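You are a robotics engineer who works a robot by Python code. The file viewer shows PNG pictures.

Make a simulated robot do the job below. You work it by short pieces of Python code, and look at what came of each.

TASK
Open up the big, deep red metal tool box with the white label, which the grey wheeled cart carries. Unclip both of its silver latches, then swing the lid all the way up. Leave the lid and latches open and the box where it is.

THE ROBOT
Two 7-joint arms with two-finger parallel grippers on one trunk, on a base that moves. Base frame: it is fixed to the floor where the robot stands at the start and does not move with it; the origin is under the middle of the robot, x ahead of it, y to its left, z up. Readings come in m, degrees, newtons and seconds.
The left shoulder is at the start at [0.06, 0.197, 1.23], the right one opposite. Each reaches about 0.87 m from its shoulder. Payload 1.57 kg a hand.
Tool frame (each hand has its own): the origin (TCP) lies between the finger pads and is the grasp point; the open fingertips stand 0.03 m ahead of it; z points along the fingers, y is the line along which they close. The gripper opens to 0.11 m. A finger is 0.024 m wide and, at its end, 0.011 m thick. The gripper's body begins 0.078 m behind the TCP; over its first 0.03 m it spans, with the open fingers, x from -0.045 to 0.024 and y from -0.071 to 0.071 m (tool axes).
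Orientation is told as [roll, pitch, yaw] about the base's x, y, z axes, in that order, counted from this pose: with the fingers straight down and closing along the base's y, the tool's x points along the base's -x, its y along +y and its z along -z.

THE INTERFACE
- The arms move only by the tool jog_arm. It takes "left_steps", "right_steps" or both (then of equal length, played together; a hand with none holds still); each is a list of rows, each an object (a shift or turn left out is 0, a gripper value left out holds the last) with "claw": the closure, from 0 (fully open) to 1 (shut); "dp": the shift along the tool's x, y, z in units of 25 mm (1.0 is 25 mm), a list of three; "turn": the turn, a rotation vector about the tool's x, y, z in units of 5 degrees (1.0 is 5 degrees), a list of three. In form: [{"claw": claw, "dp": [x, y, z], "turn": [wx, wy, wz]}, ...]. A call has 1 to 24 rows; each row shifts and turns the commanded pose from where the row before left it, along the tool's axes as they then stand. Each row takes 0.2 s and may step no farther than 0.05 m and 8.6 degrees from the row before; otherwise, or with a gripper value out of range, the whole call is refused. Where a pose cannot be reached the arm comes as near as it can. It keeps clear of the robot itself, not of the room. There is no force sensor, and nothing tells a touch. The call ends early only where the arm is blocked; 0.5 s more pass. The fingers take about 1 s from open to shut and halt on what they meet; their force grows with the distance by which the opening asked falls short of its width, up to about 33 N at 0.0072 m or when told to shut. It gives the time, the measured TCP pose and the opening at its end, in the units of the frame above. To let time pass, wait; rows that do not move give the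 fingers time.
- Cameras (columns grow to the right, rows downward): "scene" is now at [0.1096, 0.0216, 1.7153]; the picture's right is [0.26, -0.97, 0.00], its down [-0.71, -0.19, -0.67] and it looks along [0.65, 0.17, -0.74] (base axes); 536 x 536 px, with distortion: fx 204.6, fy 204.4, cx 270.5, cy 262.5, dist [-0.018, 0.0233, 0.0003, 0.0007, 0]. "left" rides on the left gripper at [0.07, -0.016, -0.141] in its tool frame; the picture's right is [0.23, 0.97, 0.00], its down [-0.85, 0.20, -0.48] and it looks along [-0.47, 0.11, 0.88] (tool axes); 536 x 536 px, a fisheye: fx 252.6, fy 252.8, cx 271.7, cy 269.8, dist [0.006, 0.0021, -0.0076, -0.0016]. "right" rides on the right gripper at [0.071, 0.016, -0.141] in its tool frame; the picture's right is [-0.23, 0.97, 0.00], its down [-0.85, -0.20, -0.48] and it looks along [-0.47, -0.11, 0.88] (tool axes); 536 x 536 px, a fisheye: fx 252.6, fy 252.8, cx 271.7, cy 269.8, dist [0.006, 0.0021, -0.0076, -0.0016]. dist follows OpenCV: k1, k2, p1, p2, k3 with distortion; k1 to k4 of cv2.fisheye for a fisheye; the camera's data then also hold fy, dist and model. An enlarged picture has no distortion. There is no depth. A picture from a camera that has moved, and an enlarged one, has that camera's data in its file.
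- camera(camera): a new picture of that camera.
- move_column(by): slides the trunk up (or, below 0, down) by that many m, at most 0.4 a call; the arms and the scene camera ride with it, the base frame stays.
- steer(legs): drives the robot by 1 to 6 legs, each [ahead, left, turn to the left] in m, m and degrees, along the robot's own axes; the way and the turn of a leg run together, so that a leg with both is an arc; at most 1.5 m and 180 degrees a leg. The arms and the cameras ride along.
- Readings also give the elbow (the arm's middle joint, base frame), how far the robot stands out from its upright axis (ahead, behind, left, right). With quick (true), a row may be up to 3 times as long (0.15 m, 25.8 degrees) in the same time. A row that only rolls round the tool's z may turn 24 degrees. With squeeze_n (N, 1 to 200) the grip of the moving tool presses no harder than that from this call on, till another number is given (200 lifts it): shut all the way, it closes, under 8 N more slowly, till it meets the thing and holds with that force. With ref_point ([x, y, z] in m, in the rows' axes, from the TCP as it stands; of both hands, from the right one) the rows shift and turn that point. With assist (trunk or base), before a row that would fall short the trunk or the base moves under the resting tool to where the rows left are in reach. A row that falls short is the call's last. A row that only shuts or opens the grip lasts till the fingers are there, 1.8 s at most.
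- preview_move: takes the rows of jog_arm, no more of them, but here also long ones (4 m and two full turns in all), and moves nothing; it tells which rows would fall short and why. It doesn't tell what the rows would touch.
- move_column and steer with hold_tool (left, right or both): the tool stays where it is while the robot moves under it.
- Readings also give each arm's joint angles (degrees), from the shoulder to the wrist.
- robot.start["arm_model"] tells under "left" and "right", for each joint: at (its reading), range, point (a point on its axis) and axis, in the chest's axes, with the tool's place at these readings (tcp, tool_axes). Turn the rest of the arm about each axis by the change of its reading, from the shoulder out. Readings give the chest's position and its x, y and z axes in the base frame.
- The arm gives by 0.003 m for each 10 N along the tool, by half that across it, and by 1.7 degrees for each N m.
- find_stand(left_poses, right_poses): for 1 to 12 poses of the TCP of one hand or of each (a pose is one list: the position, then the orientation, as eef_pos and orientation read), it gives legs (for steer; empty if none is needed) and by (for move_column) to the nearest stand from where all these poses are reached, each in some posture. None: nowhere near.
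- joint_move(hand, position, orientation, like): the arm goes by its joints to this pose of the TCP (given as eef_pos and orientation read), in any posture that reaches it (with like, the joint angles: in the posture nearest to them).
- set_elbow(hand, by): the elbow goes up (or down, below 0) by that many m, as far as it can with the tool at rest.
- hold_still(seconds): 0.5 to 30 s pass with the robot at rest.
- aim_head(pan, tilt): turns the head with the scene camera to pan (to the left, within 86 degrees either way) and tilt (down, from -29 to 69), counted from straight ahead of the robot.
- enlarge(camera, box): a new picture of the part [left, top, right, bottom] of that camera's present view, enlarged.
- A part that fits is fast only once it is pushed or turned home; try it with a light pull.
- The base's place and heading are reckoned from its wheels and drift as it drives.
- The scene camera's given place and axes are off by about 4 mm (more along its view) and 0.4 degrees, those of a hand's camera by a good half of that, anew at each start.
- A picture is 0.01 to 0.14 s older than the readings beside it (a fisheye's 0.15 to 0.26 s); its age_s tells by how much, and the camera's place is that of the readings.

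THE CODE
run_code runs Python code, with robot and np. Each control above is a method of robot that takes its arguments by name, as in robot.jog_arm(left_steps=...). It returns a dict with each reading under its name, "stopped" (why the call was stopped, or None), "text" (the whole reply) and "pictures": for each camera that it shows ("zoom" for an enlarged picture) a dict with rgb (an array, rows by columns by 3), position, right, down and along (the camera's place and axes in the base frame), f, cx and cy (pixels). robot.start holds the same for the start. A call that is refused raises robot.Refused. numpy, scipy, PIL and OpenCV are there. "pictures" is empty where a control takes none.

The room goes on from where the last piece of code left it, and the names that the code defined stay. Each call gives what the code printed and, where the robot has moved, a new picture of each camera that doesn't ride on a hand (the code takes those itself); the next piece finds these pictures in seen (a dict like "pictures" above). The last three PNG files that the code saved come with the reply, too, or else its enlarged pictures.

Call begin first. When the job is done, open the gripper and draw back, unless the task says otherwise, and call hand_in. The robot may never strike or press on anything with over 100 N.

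Request:
begin()

```text
The code runs in /workdir/runs/start0.
time: 0.0
left_eef_pos: [0.3858, 0.299, 1.2902]
left_orientation: [-0.1, 0.1, 0.0]
left_width: 0.1098
left_joint angles: [14.0, -1.4, -3.1, 99.3, -0.1, 82.0, -17.1]
left_elbow: [0.0854, 0.2032, 1.5403]
right_eef_pos: [0.3742, -0.0783, 1.2656]
right_orientation: [-0.1, 0.1, -0.1]
right_width: 0.1101
right_joint angles: [-6.4, -2.4, 13.9, 104.6, 0.6, 77.7, 20.2]
right_elbow: [0.0795, -0.1844, 1.545]
trunk travel left (down, up): [-0.725, 0.265]
robot x, y, heading: [-0.0039, 0.0037, -0.1]
stands out: [0.432, 0.33, 0.369, 0.286]
chest position: [0.0018, 0.0005, 1.2277]
chest axes: [[1.0, 0.0, -0.0013], [0.0, 1.0, -0.0006], [0.0013, 0.0006, 1.0]]
head pan, tilt: [14.9, 47.5]
at 0 s; pictures: scene
```

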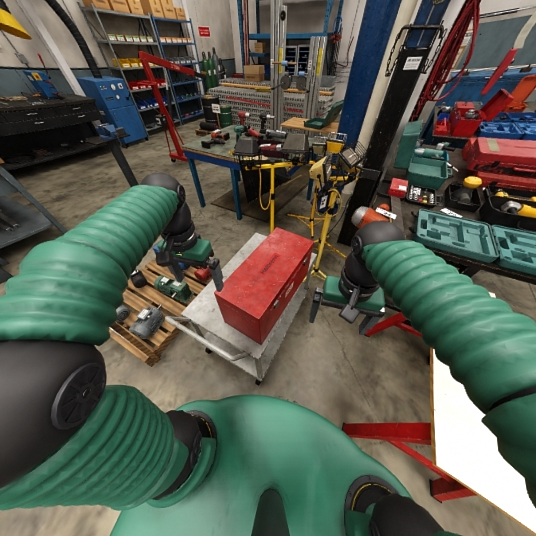

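```python
import numpy as np, cv2
from PIL import Image
print(robot.start.keys())
print({k:v for k,v in robot.start['pictures']['scene'].items() if k!='rgb'})
print(robot.start['arm_model'])
r=robot.enlarge(camera='scene',box=[170,200,340,400])
print(r['text'])
print({k:v for k,v in r['pictures']['zoom'].items() if k!='rgb'})
Image.fromarray(r['pictures']['zoom']['rgb']).save('a.png')
for c in ['left','right']:
    r=robot.camera(camera=c)
    Image.fromarray(r['pictures'][c]['rgb']).save(c+'.png')
    print({k:v for k,v in r['pictures'][c].items() if k!='rgb'})
```

```text
dict_keys(['stopped', 'text', 'time', 'left_eef_pos', 'left_orientation', 'left_width', 'left_joint angles', 'left_elbow', 'right_eef_pos', 'right_orientation', 'right_width', 'right_joint angles', 'right_elbow', 'trunk travel left (down, up)', 'robot x, y, heading', 'stands out', 'chest position', 'chest axes', 'head pan, tilt', 'pictures', 'arm_model'])
{'position': array([0.1096, 0.0216, 1.7153]), 'right': array([ 2.572e-01, -9.664e-01,  2.000e-04]), 'down': array([-0.7138, -0.1901, -0.674 ]), 'along': array([ 0.6514,  0.1732, -0.7387]), 'f': 204.6, 'cx': 270.5, 'cy': 262.5, 'fy': 204.4, 'dist': array([-0.018 ,  0.0233,  0.0003,  0.0007,  0.    ]), 'model': 'radial', 'age_s': 0.092}
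{'left': {'at': [14.01, -1.4, -3.14, 99.33, -0.08, 82.05, -17.13], 'range': [[-129.0, 129.0], [-18.0, 155.0], [-147.0, 147.0], [2.0, 147.0], [-164.0, 164.0], [-115.0, 115.0], [-172.0, 172.0]], 'point': [[0.0585, 0.1965, -0.0988], [0.0584, 0.1965, 0.0012], [0.056, 0.1959, 0.0943], [0.0845, 0.2049, 0.3126], [0.1828, 0.2353, 0.3342], [0.382, 0.2967, 0.3055], [0.3821, 0.2967, 0.2355]], 'axis': [[-0.0013, -0.0006, 1.0], [-0.242, 0.9703, 0.0003], [0.0251, 0.0065, -0.9997], [-0.2948, 0.9556, -0.0012], [-0.9467, -0.2918, 0.1366], [-0.2946, 0.9556, 0.0001], [-0.0016, -0.0007, 1.0]], 'slides': [False, False, False, False, False, False, False], 'tcp': [0.3824, 0.2968, 0.0625], 'tool_axes': [[-1.0, 0.0, -0.0016], [0.0, 1.0, 0.0007], [0.0016, 0.0007, -1.0]]}, 'right': {'at': [-6.39, -2.4, 13.93, 104.64, 0.58, 77.68, 20.17], 'range': [[-129.0, 129.0], [-18.0, 155.0], [-147.0, 147.0], [2.0, 147.0], [-164.0, 164.0], [-115.0, 115.0], [-172.0, 172.0]], 'point': [[0.0585, -0.1979, -0.0991], [0.0584, -0.1979, 0.0009], [0.0544, -0.1984, 0.094], [0.0783, -0.1872, 0.3128], [0.176, -0.1509, 0.3265], [0.369, -0.08, 0.2819], [0.3691, -0.0799, 0.2119]], 'axis': [[0.0013, 0.0006, -1.0], [-0.1113, 0.9938, 0.0004], [-0.043, -0.0053, 0.9991], [-0.347, 0.9378, -0.01], [0.9173, 0.3372, -0.2117], [-0.345, 0.9386, -0.0001], [0.0017, 0.0005, -1.0]], 'slides': [False, False, False, False, False, False, False], 'tcp': [0.3694, -0.0798, 0.0389], 'tool_axes': [[-1.0, -0.0002, -0.0017], [-0.0002, 1.0, 0.0005], [0.0017, 0.0005, -1.0]]}}
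2.67 times; it has an f, cx and cy of its own
{'position': array([0.1096, 0.0216, 1.7153]), 'right': array([ 2.572e-01, -9.664e-01,  2.000e-04]), 'down': array([-0.7138, -0.1901, -0.674 ]), 'along': array([ 0.6514,  0.1732, -0.7387]), 'f': 545.7, 'cx': 309.7, 'cy': 167.6, 'age_s': 0.092}
{'position': array([0.3148, 0.2828, 1.4311]), 'right': array([-0.2268,  0.9739,  0.    ]), 'down': array([0.8552, 0.1992, 0.4784]), 'along': array([ 0.466 ,  0.1086, -0.8781]), 'f': 252.6, 'cx': 271.7, 'cy': 269.8, 'fy': 252.8, 'dist': array([ 0.006 ,  0.0021, -0.0076, -0.0016]), 'model': 'fisheye', 'age_s': 0.217}
{'position': array([ 0.3023, -0.0621,  1.4068]), 'right': array([ 2.272e-01,  9.738e-01, -2.000e-04]), 'down': array([ 0.8555, -0.1995,  0.4779]), 'along': array([ 0.4653, -0.1087, -0.8784]), 'f': 252.6, 'cx': 271.7, 'cy': 269.8, 'fy': 252.8, 'dist': array([ 0.006 ,  0.0021, -0.0076, -0.0016]), 'model': 'fisheye', 'age_s': 0.217}
at 0 s; pictures: a.png, left.png, right.png
```

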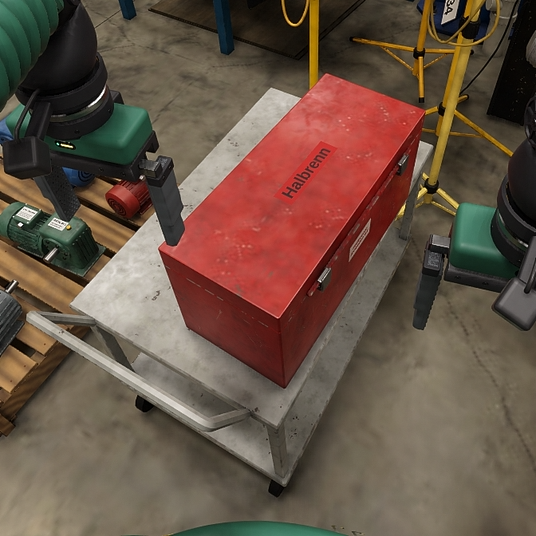

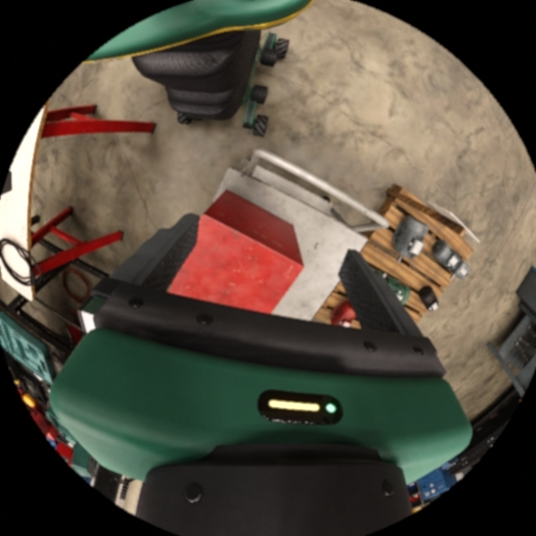

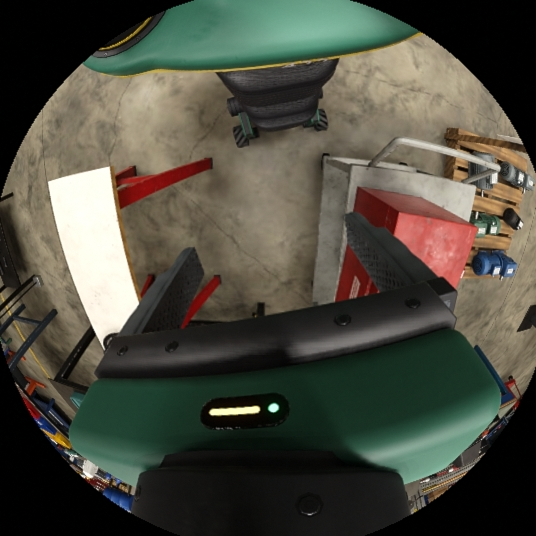

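```python
from scipy.spatial.transform import Rotation as Rot
np.set_printoptions(precision=4,suppress=True)
def ray(p,u,v):
    fx=p['f'];fy=p.get('fy',fx)
    K=np.array([[fx,0,p['cx']],[0,fy,p['cy']],[0,0,1.]])
    m=p.get('model')
    if m=='fisheye':
        x=(u-p['cx'])/fx;y=(v-p['cy'])/fy
        td=np.hypot(x,y);t=td;k=p['dist']
        for i in range(30):
            t=td/(1+k[0]*t**2+k[1]*t**4+k[2]*t**6+k[3]*t**8)
        d=np.array([np.sin(t)*x/max(td,1e-9),np.sin(t)*y/max(td,1e-9),np.cos(t)])
    elif m=='radial':
        q=cv2.undistortPoints(np.array([[[u,v]]],float),K,np.array(p['dist'],float))[0,0]
        d=np.array([q[0],q[1],1])
    else:
        d=np.array([(u-p['cx'])/fx,(v-p['cy'])/fy,1])
    d=d[0]*p['right']+d[1]*p['down']+d[2]*p['along']
    return np.array(p['position']),d/np.linalg.norm(d)
def proj(p,X):
    X=np.array(X,float)-p['position']
    c=np.array([X@p['right'],X@p['down'],X@p['along']])
    fx=p['f'];fy=p.get('fy',fx);m=p.get('model')
    if m=='fisheye':
        r=np.hypot(c[0],c[1]);t=np.arctan2(r,c[2]);k=p['dist']
        td=t*(1+k[0]*t**2+k[1]*t**4+k[2]*t**6+k[3]*t**8)
        return np.array([p['cx']+fx*td*c[0]/r,p['cy']+fy*td*c[1]/r])
    x,y=c[0]/c[2],c[1]/c[2]
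    if m=='radial':
        k1,k2,p1,p2,k3=p['dist'];r2=x*x+y*y;s=1+k1*r2+k2*r2**2+k3*r2**3
        x,y=x*s+2*p1*x*y+p2*(r2+2*x*x),y*s+p1*(r2+2*y*y)+2*p2*x*y
    return np.array([p['cx']+fx*x,p['cy']+fy*y])
def tri(*obs):
    A=np.zeros((3,3));b=np.zeros(3);rs=[]
    for p,u,v in obs:
        o,d=ray(p,u,v);M=np.eye(3)-np.outer(d,d);A+=M;b+=M@o;rs.append((o,M))
    X=np.linalg.solve(A,b)
    return X,[round(float(np.linalg.norm(M@(X-o))),4) for o,M in rs]
def onz(p,u,v,z):
    o,d=ray(p,u,v);return o+d*(z-o[2])/d[2]
def onplane(p,u,v,P,n):
    o,d=ray(p,u,v);return o+d*((np.array(P)-o)@n)/(d@n)
def save(p,name,scale=1):
    im=Image.fromarray(p['rgb'])
    if scale!=1: im=im.resize((int(im.width*scale),int(im.height*scale)),Image.LANCZOS)
    im.save(name)
def cam(c,name=None):
    p=robot.camera(camera=c)['pictures'][c]
    if name: save(p,name)
    return p
def zoom(c,box,name=None,scale=1):
    p=robot.enlarge(camera=c,box=[int(b) for b in box])['pictures']['zoom']
    if name: save(p,name,scale)
    return p
Z0=zoom('scene',[170,200,340,400]);L0=cam('left');R0=cam('right')
print(tri((Z0,160,246),(L0,303,266),(R0,474,226)))
print(tri((Z0,280,319),(L0,203,214),(R0,399,211)))
print(tri((Z0,285,388),(L0,227,190),(R0,358,186)))
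print(tri((Z0,188,327),(L0,294,226)))
for uv in [(160,246),(280,319),(426,110),(326,73)]:
    print(onz(Z0,*uv,0.93))
```

```text
(array([0.5618, 0.4143, 0.9156]), [0.0049, 0.0007, 0.0052])
(array([0.4839, 0.1723, 0.9246]), [0.003, 0.0023, 0.0033])
(array([0.4863, 0.1753, 0.6291]), [0.0032, 0.0035, 0.0045])
(array([0.5748, 0.4239, 0.5859]), [0.0002, 0.0002])
[0.5591 0.4079 0.93  ]
[0.4823 0.1684 0.93  ]
[1.0291 0.0067 0.93  ]
[1.0982 0.2455 0.93  ]
at 0 s; pictures: 005_zoom.png
```

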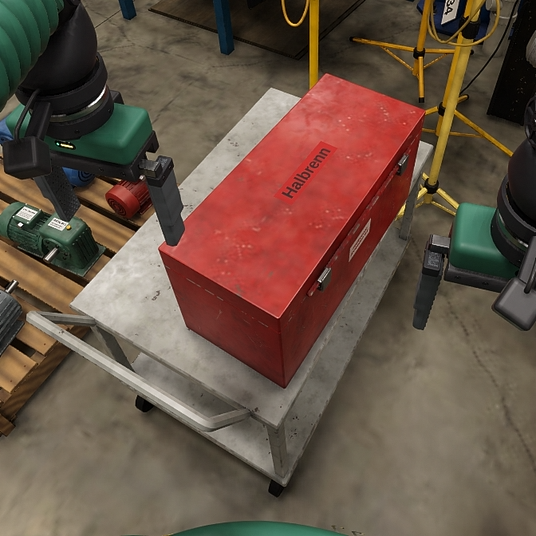

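```python
zz=zoom('scene',[270,250,330,330],'a.png')
r=robot.aim_head(pan=-35,tilt=55);print(r['text'])
S1=cam('scene');save(S1,'b.png',2)
```

```text
time: 1.6
left_eef_pos: [0.3858, 0.2989, 1.2901]
left_orientation: [-0.2, 0.1, 0.0]
left_width: 0.1098
left_joint angles: [14.0, -1.4, -3.1, 99.3, -0.1, 82.1, -17.1]
left_elbow: [0.0854, 0.2032, 1.5403]
right_eef_pos: [0.3741, -0.0784, 1.266]
right_orientation: [-0.2, 0.1, -0.1]
right_width: 0.1101
right_joint angles: [-6.4, -2.4, 13.9, 104.5, 0.6, 77.8, 20.2]
right_elbow: [0.0795, -0.1844, 1.545]
trunk travel left (down, up): [-0.725, 0.265]
robot x, y, heading: [-0.0039, 0.0037, -0.1]
stands out: [0.432, 0.33, 0.369, 0.286]
chest position: [0.0018, 0.0005, 1.2277]
chest axes: [[1.0, 0.0, -0.0013], [0.0, 1.0, -0.0006], [0.0013, 0.0006, 1.0]]
head pan, tilt: [-35.0, 55.0]
at 2 s; pictures: scene, a.png, b.png
```

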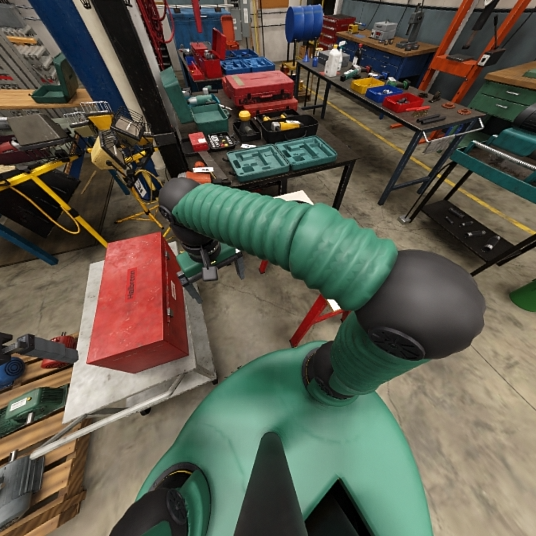

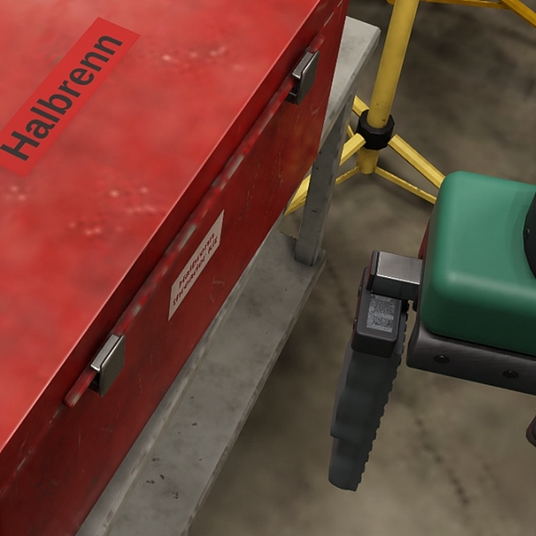

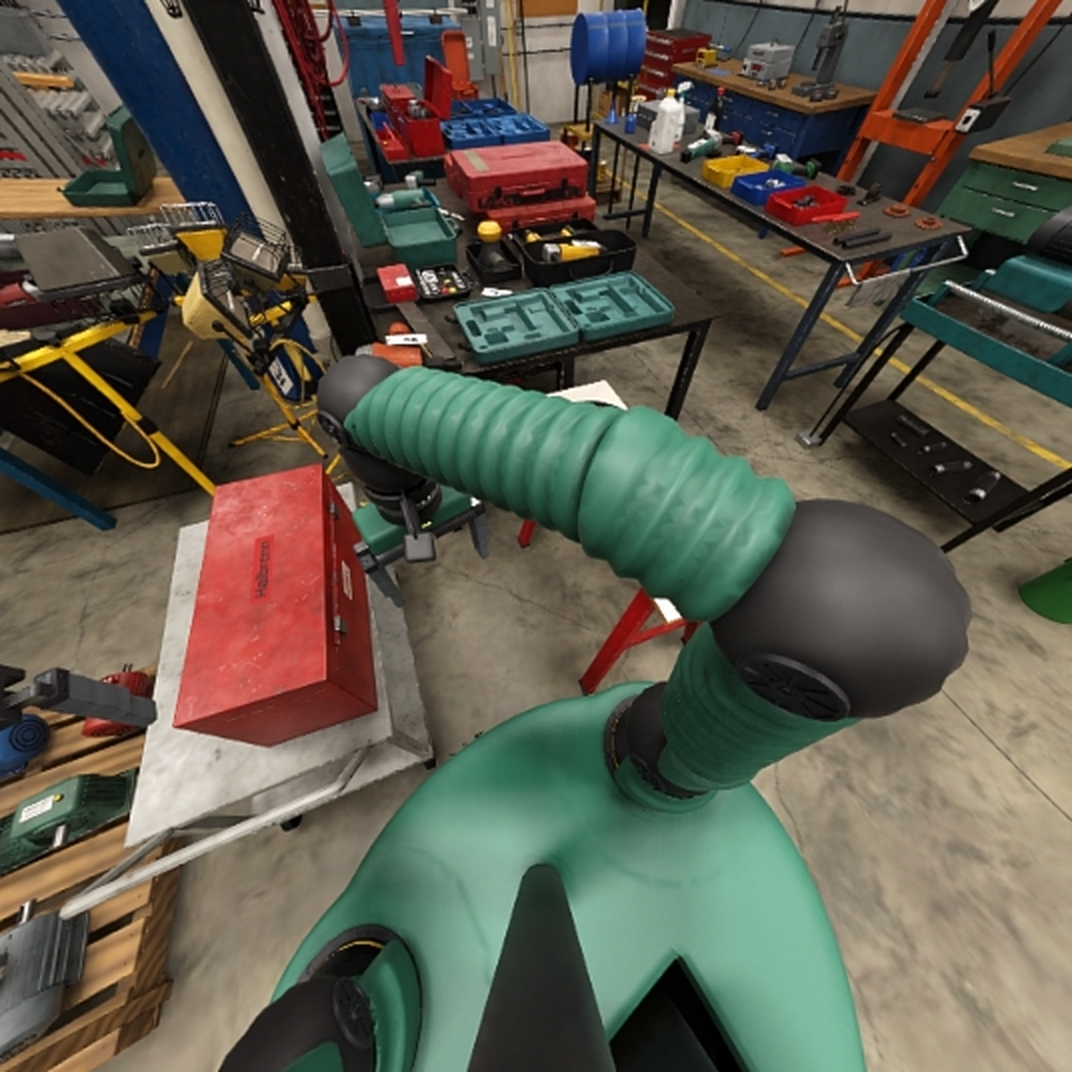

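```python
S0=robot.start['pictures']['scene']
print('horse feet',onz(S1,293,347,0),onz(S1,261,272,0),onz(S0,343,429,0),onz(S0,367,333,0))
print('R0 feet',onz(R0,211,162,0),onz(R0,219,277,0), onz(L0,153,128,0),onz(L0,121,235,0))
print('board corner',tri((R0,49,181),(L0,47,104)), tri((R0,110,167),(L0,47,104)))
print('board',tri((R0,110,167),(S0,432,458)),tri((R0,110,167),(S1,333,309)))
for z in [0.6,0.7,0.8]:
    print(z,onz(R0,110,167,z),onz(R0,49,181,z),onz(S0,432,350,z),onz(S0,433,458,z),onz(S1,302,190,z))
print('cart top', [onz(Z0,*uv,0.62) for uv in [(70,305),(279,428),(433,146),(272,88)]])
print('cart', tri((Z0,279,428),(L0,229,168),(R0,352,165)))
print('cart wheel',onz(Z0,276,493,0),onz(S1,215,383,0))
print('handle',tri((Z0,208,428),(L0,256,153),(R0,395,140)))
print('table',onz(S1,357,160,0.8),onz(S1,230,186,0.8),onz(S1,336,210,0))
print('lamp feet',onz(S1,114,222,0),onz(S0,326,277,0), onz(S1,108,246,0))
print('base wheels',onz(R0,240,140,0),onz(R0,322,125,0),onz(L0,260,128,0),onz(L0,282,48,0))
```

```text
horse feet [ 0.2977 -0.4043 -0.    ] [ 1.0277 -0.5842  0.    ] [ 0.3252 -0.4088  0.    ] [ 1.0386 -0.595   0.    ]
R0 feet [ 0.3146 -0.4081  0.    ] [ 1.0214 -0.5838  0.    ] [ 0.3264 -0.4144  0.    ] [ 1.0445 -0.5989  0.    ]
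board corner (array([ 0.173 , -0.7569,  0.6709]), [0.0944, 0.0944]) (array([ 0.2206, -0.5151,  0.7586]), [0.0042, 0.0042])
board (array([ 0.2271, -0.4564,  0.8421]), [0.0007, 0.0007]) (array([ 0.2236, -0.4874,  0.8032]), [0.003, 0.003])
0.6 [ 0.1953 -0.6265  0.6   ] [ 0.1084 -0.9709  0.6   ] [ 0.7063 -0.7052  0.6   ] [ 0.2604 -0.5916  0.6   ] [ 1.2039 -1.159   0.6   ]
0.7 [ 0.2085 -0.5565  0.7   ] [ 0.1324 -0.8582  0.7   ] [ 0.6528 -0.64    0.7   ] [ 0.2469 -0.5367  0.7   ] [ 1.1033 -1.0578  0.7   ]
0.8 [ 0.2218 -0.4866  0.8   ] [ 0.1564 -0.7456  0.8   ] [ 0.5993 -0.5748  0.8   ] [ 0.2334 -0.4817  0.8   ] [ 1.0027 -0.9567  0.8   ]
cart top [array([0.5421, 0.6845, 0.62  ]), array([0.4157, 0.163 , 0.62  ]), array([ 1.2446, -0.0363,  0.62  ]), array([1.3714, 0.4794, 0.62  ])]
cart (array([0.4162, 0.1671, 0.6194]), [0.004, 0.0033, 0.0038])
cart wheel [0.4252 0.2013 0.    ] [0.4273 0.2114 0.    ]
handle (array([0.3425, 0.2515, 0.7809]), [0.002, 0.0047, 0.0032])
table [ 1.054  -1.5984  0.8   ] [ 1.3424 -0.5544  0.8   ] [ 1.2547 -1.8515  0.    ]
lamp feet [2.6098 0.4569 0.    ] [ 1.5721 -0.2022  0.    ] [2.2527 0.5882 0.    ]
base wheels [ 0.2405 -0.2219  0.    ] [0.2526 0.2248 0.    ] [0.2435 0.2017 0.    ] [-0.25    0.2077  0.    ]
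at 2 s; pictures: none, as the robot has not moved
```

```python
r=robot.aim_head(pan=8,tilt=48)
S2=cam('scene')
print(proj(S2,[0.60,0.12,0.87]),proj(S2,[0.91,0.03,0.87]))
c=proj(S2,[0.60,0.12,0.87]);Za=zoom('scene',[c[0]-22,c[1]-22,c[0]+22,c[1]+22],'a.png')
c=proj(S2,[0.91,0.03,0.87]);Zb=zoom('scene',[c[0]-22,c[1]-22,c[0]+22,c[1]+22],'b.png')
```

```text
[262.0255 303.5544] [286.742  257.9474]
at 3 s; pictures: scene, a.png, b.png
```

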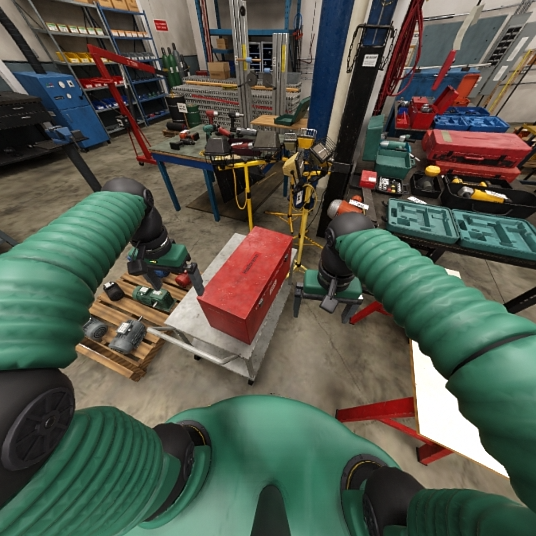

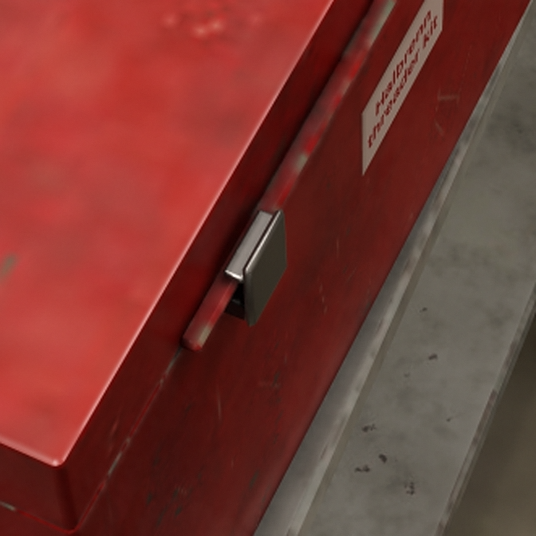

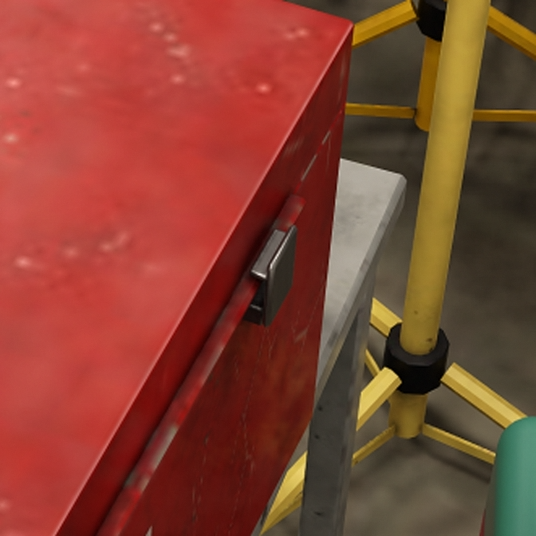

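```python
RB=np.diag([-1.,1,-1])
def o2R(o): return Rot.from_euler('xyz',o,degrees=True).as_matrix()@RB
def R2o(R): return Rot.from_matrix(R@RB).as_euler('xyz',degrees=True)
ST={}
def upd(r):
    for k,v in r.items():
        if k not in('pictures','text'): ST[k]=v
    return r
def pose(h): return np.array(ST[h+'_eef_pos'],float),o2R(ST[h+'_orientation'])
def mkR(z,x):
    z=np.array(z,float);z/=np.linalg.norm(z);x=np.array(x,float);x=x-z*(x@z);x/=np.linalg.norm(x)
    return np.column_stack([x,np.cross(z,x),z])
def rows_for(p0,R0,wps,step=0.03,ang=6,claw=None):
    rows=[];p,R=p0.copy(),R0.copy()
    for (p1,R1) in wps:
        p1=np.array(p1,float)
        rv=Rot.from_matrix(R.T@R1).as_rotvec()
        n=max(1,int(np.ceil(np.linalg.norm(p1-p)/step-1e-6)),int(np.ceil(np.degrees(np.linalg.norm(rv))/ang-1e-6)))
        d=(p1-p)/n
        for i in range(n):
            row={'dp':[float(a) for a in (R.T@d)/0.025],'turn':[float(a) for a in np.degrees(rv/n)/5]}
            if claw is not None: row['claw']=float(claw)
            rows.append(row);R=R@Rot.from_rotvec(rv/n).as_matrix();p=p+d
    return rows
def show(h):
    print(h,'t',ST['time'],'pos',ST[h+'_eef_pos'],'ori',ST[h+'_orientation'],'w',ST[h+'_width'],'q',ST[h+'_joint angles'],'elb',ST[h+'_elbow'],'stopped',ST.get('stopped'))
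def go(h,wps,step=0.03,ang=6,claw=None,start=None,**kw):
    p0,R0=start if start is not None else pose(h)
    rows=rows_for(p0,R0,wps,step,ang,claw)
    for i in range(0,len(rows),24):
        r=upd(robot.jog_arm(**{h+'_steps':rows[i:i+24]},**kw))
        if r['stopped']: 
            print(r['text']);break
    show(h)
    p,R=pose(h);print('  err',p-np.array(wps[-1][0]),round(np.degrees(Rot.from_matrix(R.T@wps[-1][1]).magnitude()),2))
    return r
def prev(h,wps,start=None,step=0.1,ang=20):
    p0,R0=start if start is not None else pose(h)
    rows=rows_for(p0,R0,wps,step,ang)
    r=robot.preview_move(**{h+'_steps':rows});print(len(rows),r['text']);return r
upd(robot.hold_still(seconds=0.5))
C=np.array([0.483,0.171,0.922]);U=np.array([0.959,-0.284,0]);U/=np.linalg.norm(U);N=np.array([U[1],-U[0],0]);ZZ=np.array([0,0,1.])
def B(u,n,z): return np.array([C[0],C[1],0])+u*U+n*N+z*ZZ
def toB(X): X=np.array(X)-np.array([C[0],C[1],0]);return np.array([X@U,X@N,X[2]])
print(N)
for uv in [(185,345),(227,272),(256,210),(283,210),(245,272),(251,325),(286,267),(226,312)]:
    print(uv,[toB(onplane(Za,*uv,B(0,n,0),N)) for n in (0,0.01,0.02)])
for nm,pp in [('a',B(0.06,0.14,0.86))]:
    R1=mkR(U*np.cos(0.35)-N*np.sin(0.35)-0.3*ZZ,ZZ)
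    print(pp,R2o(R1))
    prev('right',[(pp,R1)])
```

```text
[-0.284  -0.9588  0.    ]
(185, 345) [array([0.0865, 0.    , 0.8695]), array([0.071 , 0.01  , 0.9023]), array([0.0556, 0.02  , 0.935 ])]
(227, 272) [array([0.1218, 0.    , 0.8684]), array([0.105 , 0.01  , 0.9012]), array([0.0882, 0.02  , 0.934 ])]
(256, 210) [array([ 0.1478, -0.    ,  0.8752]), array([0.13  , 0.01  , 0.9078]), array([0.1122, 0.02  , 0.9403])]
(283, 210) [array([0.1701, 0.    , 0.8427]), array([0.1515, 0.01  , 0.8765]), array([0.1328, 0.02  , 0.9102])]
(245, 272) [array([0.1357, 0.    , 0.847 ]), array([0.1184, 0.01  , 0.8807]), array([0.101 , 0.02  , 0.9143])]
(251, 325) [array([0.1375, 0.    , 0.8023]), array([0.1201, 0.01  , 0.8377]), array([0.1027, 0.02  , 0.873 ])]
(286, 267) [array([0.1703, 0.    , 0.7978]), array([0.1517, 0.01  , 0.8333]), array([0.133 , 0.02  , 0.8689])]
(226, 312) [array([0.1185, 0.    , 0.8431]), array([0.1018, 0.01  , 0.8769]), array([0.0852, 0.02  , 0.9107])]
[0.5008 0.0197 0.86  ] [   0.       73.3008 -176.4427]
9 every row is in reach
at 4 s; pictures: scene
```

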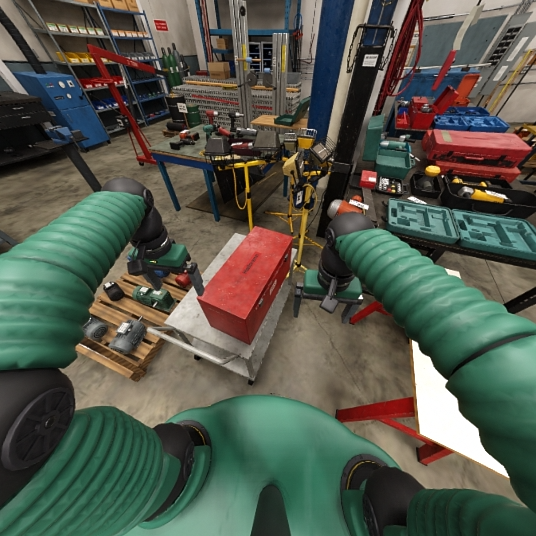

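```python
def dirz(yaw,pitch):  # yaw from U toward the box (-N), pitch down
    y,p=np.radians([yaw,pitch]);return (U*np.cos(y)-N*np.sin(y))*np.cos(p)-ZZ*np.sin(p)
for pp,yw,pt in [(B(0.05,0.11,0.89),20,25),(B(0.02,0.09,0.89),10,30),(B(0.1,0.1,0.87),20,30)]:
    R1=mkR(dirz(yw,pt),-ZZ)
    print(pp,R2o(R1),'cam',toB(pp+R1@np.array([0.071,0.016,-0.141])))
    prev('right',[(pp+[0,0,0.15],R1),(pp,R1)])
for yw,pt in [(90,0),(90,45),(45,30),(0,90)]:
    R1=mkR(dirz(yw,pt),-ZZ-0.1*U)
    ps=[list(B(u,0.02,0.87))+list(R2o(R1)) for u in (0.135,0.44)]
    print(yw,pt,robot.find_stand(right_poses=[[float(a) for a in p] for p in ps])['text'])
```

```text
[0.4997 0.0513 0.89  ] [ -0.     -65.       3.5038] cam [-0.1038  0.1489  0.8852]
6 every row is in reach
[0.4766 0.079  0.89  ] [ -0.     -60.      -6.4962] cam [-0.138   0.1016  0.899 ]
6 every row is in reach
[0.5505 0.0467 0.87  ] [  0.     -60.       3.5038] cam [-0.0536  0.1389  0.879 ]
6 every row is in reach
90 0 legs: [[0.3, -0.15, 0.0]]
by: -0.3
90 45 legs: [[0.225, -0.075, 0.0], [0.0, 0.0, 30.0]]
by: -0.1
45 30 legs: [[0.15, 0.0, 0.0], [0.0, 0.0, 15.0]]
by: -0.1
0 90 legs: [[0.225, 0.0, 0.0], [0.0, 0.0, 60.0]]
by: 0.0
at 4 s; pictures: scene
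```

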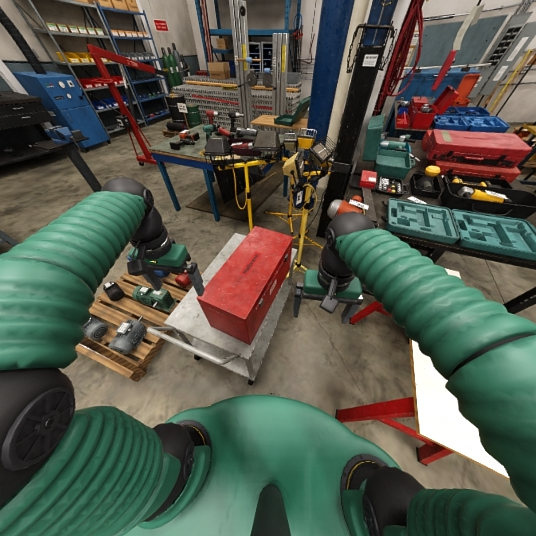

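```python
pp=B(0.01,0.105,0.89);R1=mkR(dirz(10,30),-ZZ)
go('right',[(pp+[0,0,0.15],R1),(pp,R1)])
robot.hold_still(seconds=0.5)
R1p=cam('right','a.png')
c=proj(R1p,B(0.135,0.01,0.86));print(c)
Zc=zoom('right',[c[0]-45,c[1]-45,c[0]+45,c[1]+45],'b.png')
```

```text
right t 8.3 pos [0.4621, 0.0683, 0.893] ori [0.0, -60.1, -6.4] w 0.1101 q [-26.2, 74.3, 31.1, 111.8, -131.2, 84.1, 160.9] elb [0.3274, -0.047, 1.2868] stopped None
  err [-0.0007  0.0008  0.003 ] 0.14
[338.0326 230.5334]
at 9 s; pictures: scene, a.png, b.png
```

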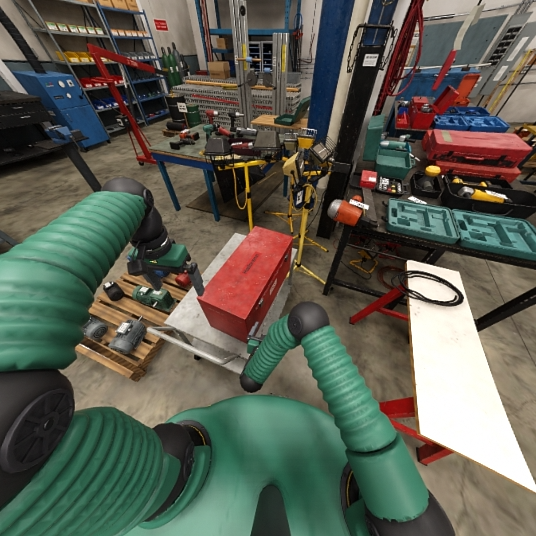

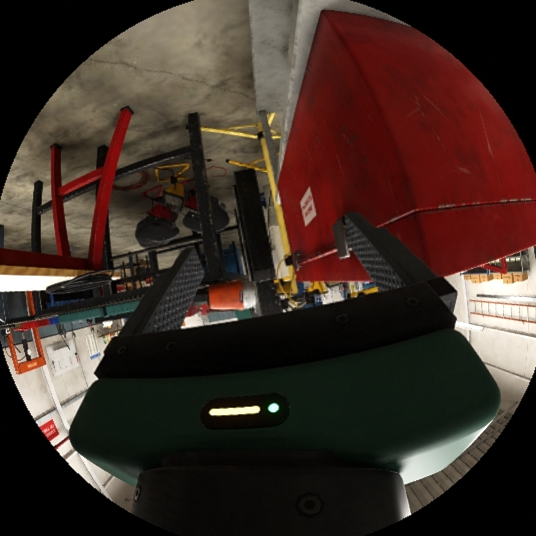

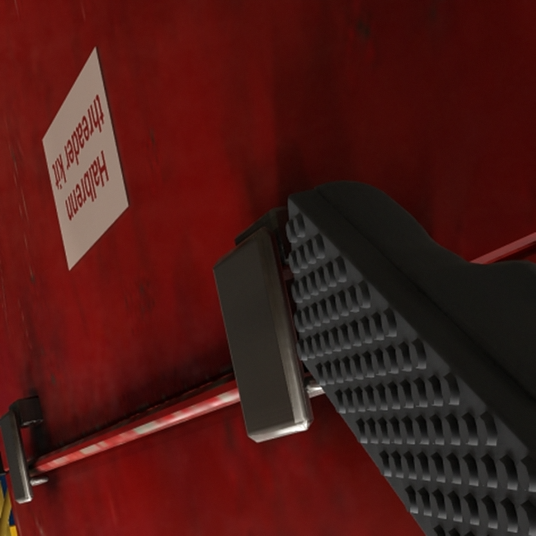

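```python
upd(robot.jog_arm(right_steps=[{'claw':1.0}]))
upd(robot.hold_still(seconds=0.5));show('right')
R2p=cam('right')
c=proj(R2p,B(0.135,0.01,0.86));print(c)
Zc=zoom('right',[c[0]-32,c[1]-28,c[0]+32,c[1]+36],'a.png',2)
c=proj(R2p,B(0.44,0.01,0.86));print(c)
Zd=zoom('right',[c[0]-22,c[1]-22,c[0]+22,c[1]+22],'b.png')
```

```text
right t 10.5 pos [0.4615, 0.0676, 0.8915] ori [0.1, -59.9, -6.4] w 0.0001 q [-26.0, 74.2, 31.2, 111.9, -131.2, 83.9, 160.8] elb [0.3282, -0.0456, 1.2837] stopped None
[339.8671 228.1285]
[298.4771 255.2647]
at 11 s; pictures: scene, a.png, b.png
```

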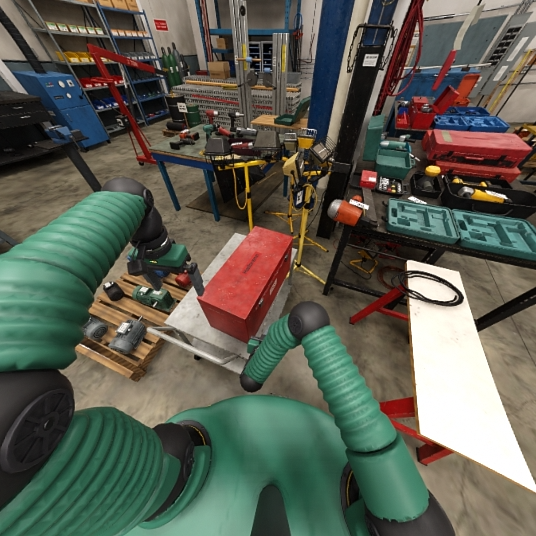

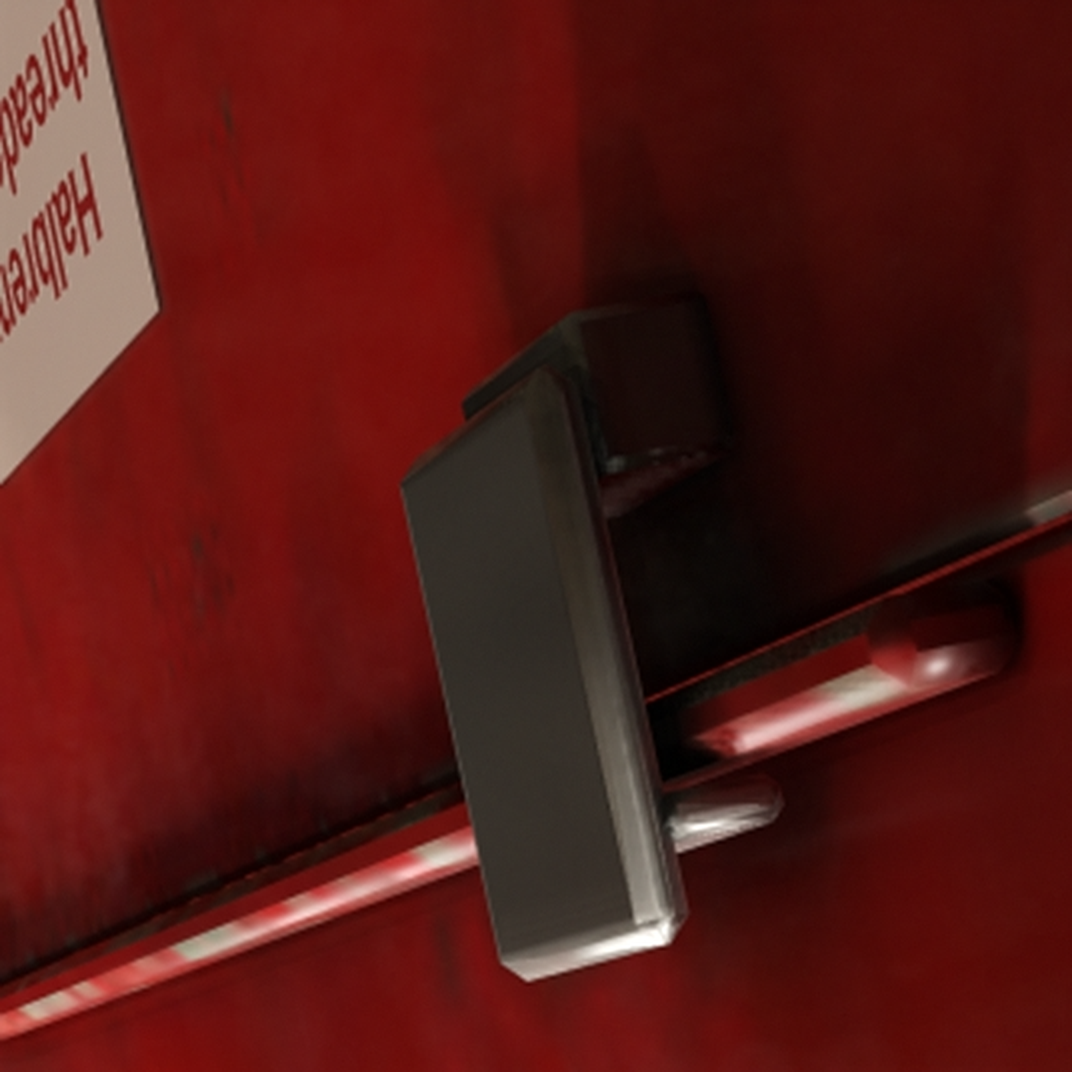

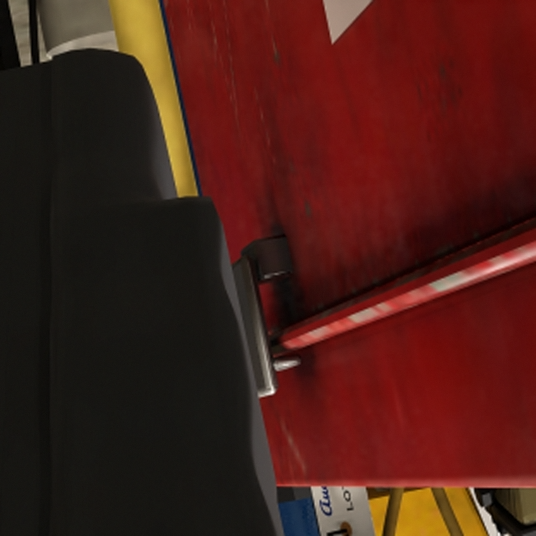

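```python
def T(*o):
    X,e=tri(*o);print(X,toB(X),e);return X
print('near latch')
T((Za,248,273),(Zc,322,466));T((Za,285,212),(Zc,252,482));T((Za,252,325),(Zc,266,190));T((Za,286,267),(Zc,201,243))
print('hook',end=' ');T((Za,226,272),(Zc,391,403))
print('lip end wall',end=' ');T((Za,182,342),(Zc,509,325))
print('lip end outer',end=' ');T((Za,198,349),(Zc,455,340))
print('block wall',end=' ');T((Za,226,312),(Zc,352,146))
print('far latch')
T((Zb,271,267),(Zd,268,394));T((Zb,252,270),(Zd,300,362));T((Zb,266,324),(Zd,243,259))
print('corners')
T((Z0,280,319),(Za,59,465),(L0,203,214),(R0,399,211))
T((Z0,285,388),(R1p,323,10))
print(proj(R2p,B(0.57,0,0.922)))
Ze=zoom('right',[270,215,320,285+5],'a.png')
save(R2p,'b.png',2)
```

```text
near latch
[0.5849 0.1239 0.8954] [0.1111 0.0162 0.8954] [0.0007, 0.0007]
[0.6134 0.115  0.8947] [0.141  0.0166 0.8947] [0.0001, 0.0001]
[0.5856 0.1242 0.8553] [0.1117 0.0158 0.8553] [0.0004, 0.0004]
[0.6121 0.1152 0.8564] [0.1396 0.0168 0.8564] [0.0004, 0.0004]
hook [0.5881 0.1341 0.8885] [0.1113 0.0055 0.8885] [0.0003, 0.0003]
lip end wall [0.5594 0.146  0.8835] [0.0803 0.0023 0.8835] [0.0005, 0.0005]
lip end outer [0.5571 0.1393 0.8841] [0.08   0.0094 0.8841] [0.0002, 0.0002]
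block wall [0.5923 0.1367 0.8508] [0.1145 0.0018 0.8508] [0.0005, 0.0005]
far latch
[0.8927 0.0313 0.8958] [0.4325 0.0177 0.8958] [0.0013, 0.0013]
[0.897  0.0409 0.8883] [0.4339 0.0072 0.8883] [0.0003, 0.0003]
[0.8945 0.0316 0.8553] [0.4341 0.0168 0.8553] [0.0011, 0.0011]
corners
[0.4841 0.1721 0.9249] [ 0.0007 -0.0013  0.9249] [0.0028, 0.0011, 0.0022, 0.0036]
[0.4889 0.1754 0.6216] [ 0.0044 -0.0059  0.6216] [0.0023, 0.0023]
[298.8085 280.5509]
at 11 s; pictures: a.png, b.png
```

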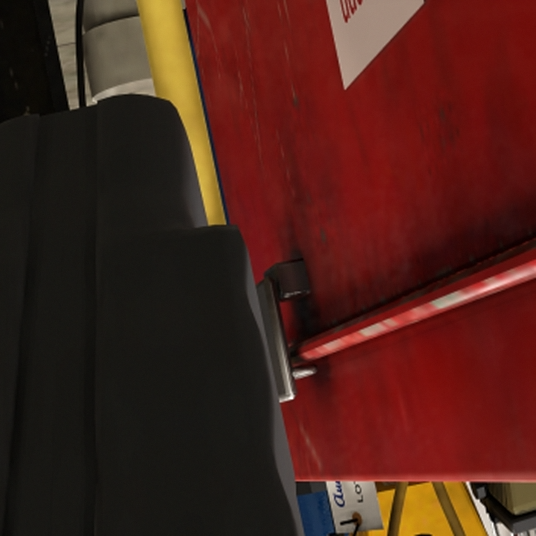

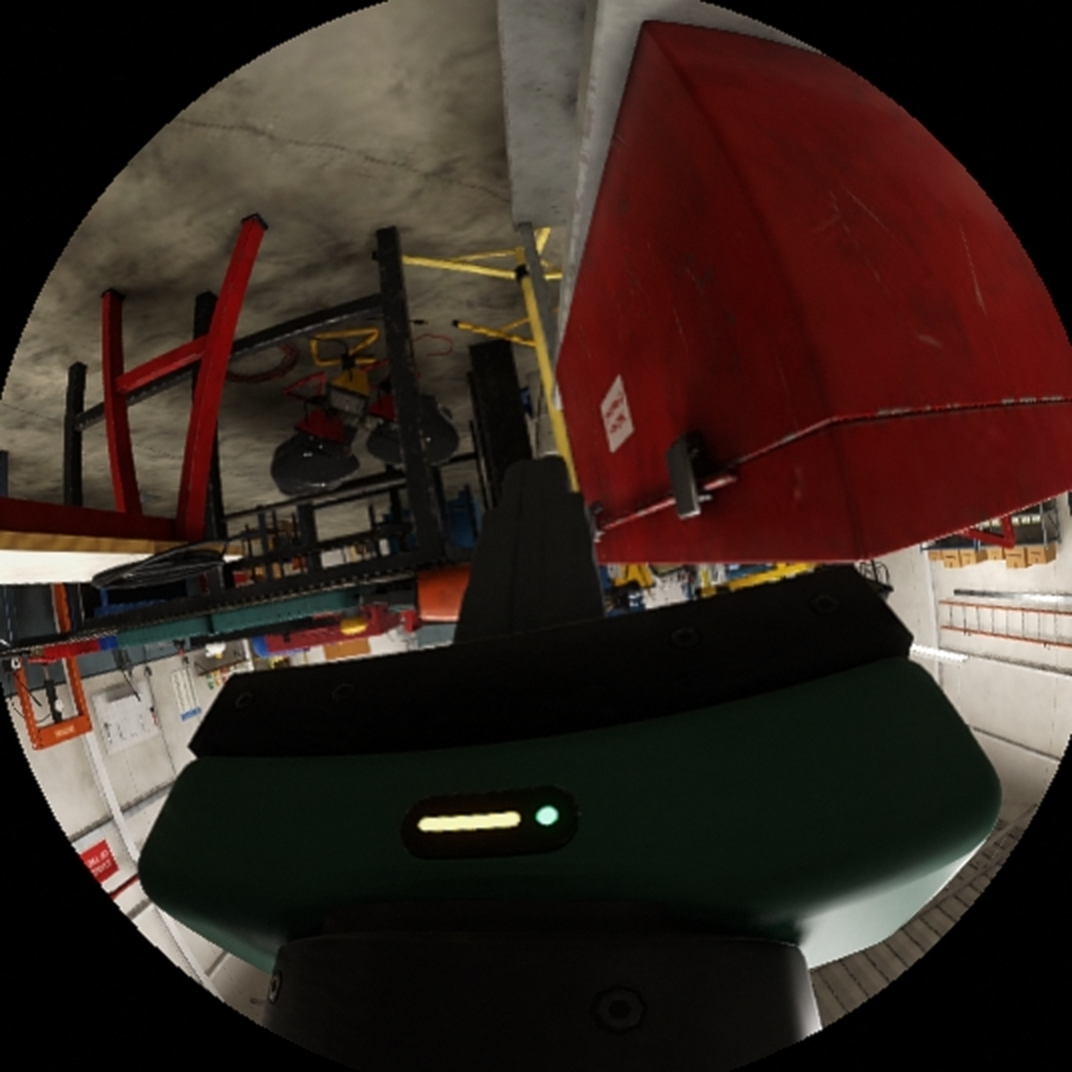

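```python
p,R=pose('right')
go('right',[(p+N*0.03+[0,0,0.2],R),(np.array([0.42,-0.12,1.2]),o2R([0,-20,0]))])
print(ST['stands out'],ST['chest position'],ST['robot x, y, heading'])
from scipy.optimize import least_squares
AM=robot.start['arm_model']
def fk(h,q,full=False):
    m=AM[h];R=np.eye(3);t=np.zeros(3);pts=[]
    for i in range(7):
        P=np.array(m['point'][i]);a=np.array(m['axis'][i]);a=a/np.linalg.norm(a)
        pts.append(R@P+t)
        Ri=Rot.from_rotvec(a*np.radians(q[i]-m['at'][i])).as_matrix()
        t=t+R@(P-Ri@P);R=R@Ri
    p=R@np.array(m['tcp'])+t;Rt=R@np.array(m['tool_axes']).T
    return (p,Rt,pts) if full else (p,Rt)
p,R=fk('right',ST['right_joint angles']);print(p+ST['chest position'],R2o(R))
def ik(h,p,R,stand,q0=None,tries=1,wq=0.0005):
    x,y,th,zc=stand;Rc=Rot.from_euler('z',th,degrees=True).as_matrix()
    pl=Rc.T@(np.array(p)-[x,y,zc]);Rl=Rc.T@R
    rg=np.array(AM[h]['range']);lo,hi=rg[:,0]+4,rg[:,1]-4;best=None
    rs=np.random.RandomState(0)
    for k in range(tries):
        qi=np.clip(np.array(q0,float),lo+.1,hi-.1) if (q0 is not None and k==0) else rs.uniform(lo,hi)
        ref=qi if q0 is not None else (lo+hi)/2
        def f(q):
            a,b=fk(h,q);return np.r_[(a-pl)*10,Rot.from_matrix(b.T@Rl).as_rotvec()*2,wq*(q-ref)/10]
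        s=least_squares(f,qi,bounds=(lo,hi),max_nfev=60)
        e=np.linalg.norm(s.fun[:6])
        if best is None or s.cost<best[2]: best=(s.x,e,s.cost)
    q=best[0];pts=fk(h,q,True)[2]
    return q,best[1],Rc@pts[3]+[x,y,zc]
robot.aim_head(pan=80,tilt=60);Sl=cam('scene','a.png')
robot.aim_head(pan=-80,tilt=60);Sr=cam('scene','b.png')
robot.aim_head(pan=-10,tilt=62)
```

```text
right t 14.2 pos [0.4181, -0.1208, 1.2006] ori [0.3, -20.3, -0.1] w 0.0001 q [9.9, -8.8, 22.9, 125.9, -1.5, 42.4, 14.5] elb [0.0505, -0.1794, 1.5414] stopped None
  err [-0.0019 -0.0008  0.0006] 0.41
[0.439, 0.331, 0.37, 0.286] [0.0009, 0.0009, 1.229] [-0.0038, 0.0038, -0.1]
[ 0.4156 -0.1224  1.2019] [  0.3045 -20.3871  -0.278 ]
at 21 s; pictures: scene, a.png, b.png
```

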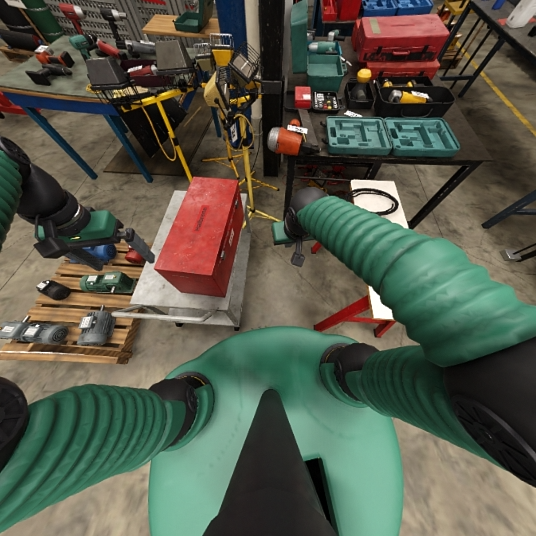

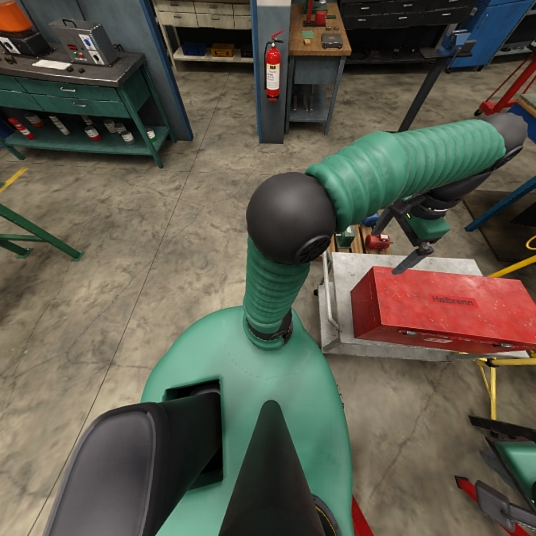

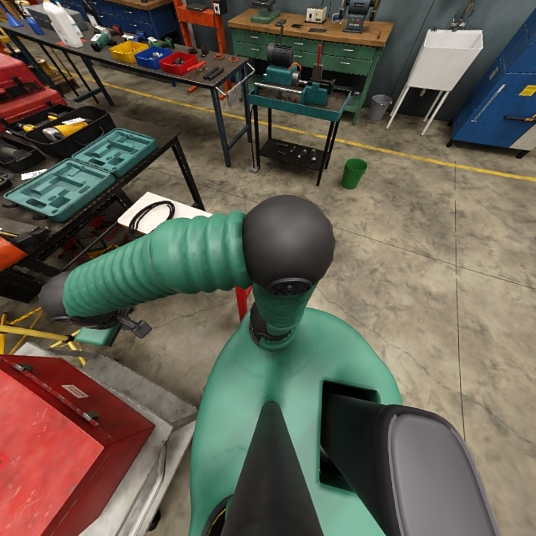

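```python
Lz=zoom('left',[120,20,320,180],'a.png',1.5)
S3=seen['scene']
print('board near corner',tri((S3,373,318),(R0,110,167),(S0,432,458)))
print('foot',onz(S3,314,329,0),'cart',onz(S3,238,329,0))
def latchR(phi): return mkR(dirz(90,phi),-ZZ*np.cos(np.radians(phi))+N*np.sin(np.radians(phi)))
for stand in [(0.17,-0.11,30,1.15),(0.15,-0.10,30,1.15),(0.17,-0.11,40,1.2),(0.17,-0.11,50,1.2)]:
    for phi in (30,50):
        R=latchR(phi)
        for u in (0.126,0.448):
            p=B(u,0.011,0.889)-R[:,2]*0.03
            q,e,el=ik('right',p,R,stand,tries=4)
            print(stand,phi,u,q.round(0),round(e,3),toB(el).round(2))
```

```text
board near corner (array([ 0.2233, -0.4744,  0.8147]), [0.0081, 0.0016, 0.008])
foot [ 0.3253 -0.4053  0.    ] cart [0.43   0.1948 0.    ]
(0.17, -0.11, 30, 1.15) 30 0.126 [ 27.  54.  31. 138. -33. -49. -28.] 0.0 [0.21 0.34 1.31]
(0.17, -0.11, 30, 1.15) 30 0.448 [ 57.  88.  64.  73. -10.  27. -84.] 0.0 [0.28 0.48 1.15]
(0.17, -0.11, 30, 1.15) 50 0.126 [  50.   76.   73.  132. -128.   40.   59.] 0.0 [0.27 0.44 1.21]
(0.17, -0.11, 30, 1.15) 50 0.448 [ 40.  70.  43.  67.  -4.  34. -68.] 0.0 [0.26 0.39 1.23]
(0.15, -0.1, 30, 1.15) 30 0.126 [ 35.  57.  35. 136. -36. -43. -31.] 0.0 [0.21 0.37 1.3 ]
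(0.15, -0.1, 30, 1.15) 30 0.448 [ 54.  88.  61.  66.  -2.  32. -90.] 0.0 [0.25 0.46 1.15]
(0.15, -0.1, 30, 1.15) 50 0.126 [  52.   75.   72.  130. -125.   36.   55.] 0.0 [0.25 0.45 1.22]
(0.15, -0.1, 30, 1.15) 50 0.448 [ 38.  72.  40.  60.  -1.  39. -71.] 0.0 [0.24 0.38 1.22]
(0.17, -0.11, 40, 1.2) 30 0.126 [ 34.  63.  22. 138. -37. -59. -32.] 0.0 [0.24 0.29 1.31]
(0.17, -0.11, 40, 1.2) 30 0.448 [  69.   88.   55.   76.   11.   26. -106.] 0.0 [0.29 0.46 1.19]
(0.17, -0.11, 40, 1.2) 50 0.126 [  66.   90.   68.  137. -140.   48.   57.] 0.0 [0.29 0.44 1.19]
(0.17, -0.11, 40, 1.2) 50 0.448 [ 57.  74.  46.  75. -10.  27. -70.] 0.0 [0.28 0.39 1.26]
(0.17, -0.11, 50, 1.2) 30 0.126 [ 57.  68.  27. 143. -40. -56. -44.] 0.005 [0.28 0.32 1.29]
(0.17, -0.11, 50, 1.2) 30 0.448 [  84.   85.   52.   82.   17.   26. -113.] 0.0 [0.29 0.45 1.2 ]
(0.17, -0.11, 50, 1.2) 50 0.126 [ 27.  43.  15. 143. -26. -39. -17.] 0.003 [0.16 0.23 1.4 ]
(0.17, -0.11, 50, 1.2) 50 0.448 [ 73.  73.  47.  82. -12.  26. -71.] 0.0 [0.29 0.39 1.27]
at 21 s; pictures: a.png
```

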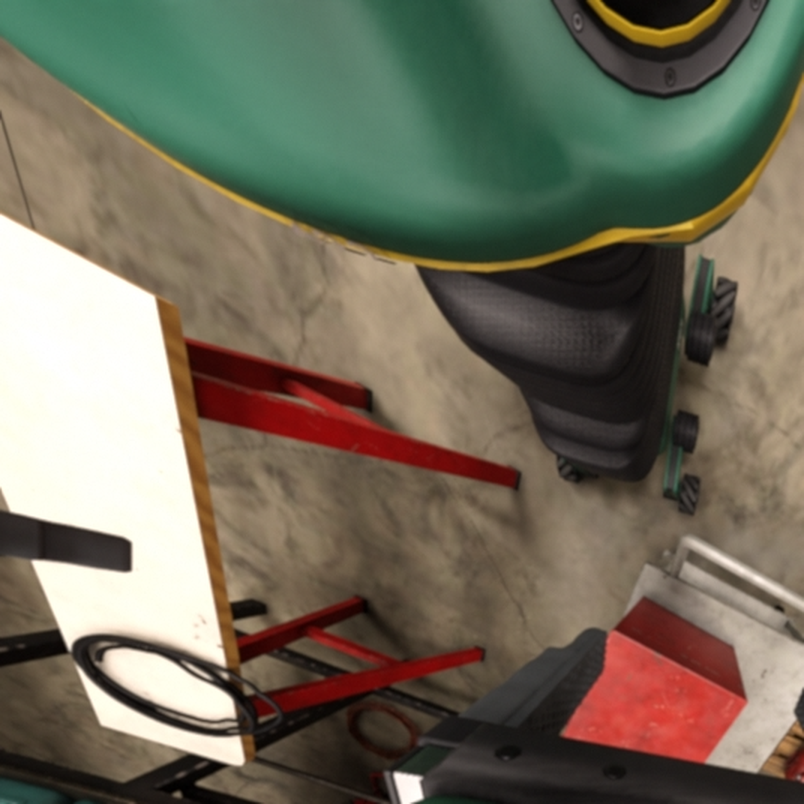

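```python
stand=(0,0,0,1.229)
for phi in (20,30,45):
    R=latchR(phi)
    p=B(0.126,0.011,0.889)-R[:,2]*0.03
    q,e,el=ik('right',p,R,stand,q0=ST['right_joint angles'])
    print(phi,q.round(0),round(e,3),toB(el).round(2),R2o(R))
    prev('right',[(p-R[:,2]*0.08+[0,0,0.08],R),(p-R[:,2]*0.05,R),(p,R),(p+N*0.04-ZZ*0.04,R)])
print(onz(Lz,690/1.5,514/1.5,0.05),onz(Lz,698/1.5,495/1.5,0.05),onz(Lz,735/1.5,280/1.5,0.05))
```

```text
20 [  10.   85.   28.   75. -100.  -42.   25.] 0.0 [0.01 0.42 1.23] [ -0.     -70.      73.5038]
8 every row is in reach
30 [ -0.  76.  17.  78. -94. -40.  32.] 0.0 [-0.01  0.38  1.27] [  0.     -60.      73.5038]
8 every row is in reach
45 [ -14.   68.    2.   78. -101.  -36.   53.] 0.0 [-0.04  0.32  1.32] [ -0.     -45.      73.5038]
8 every row is in reach
[0.2894 0.2211 0.05  ] [0.2258 0.2368 0.05  ] [-0.2958  0.2272  0.05  ]
at 21 s; pictures: scene
```

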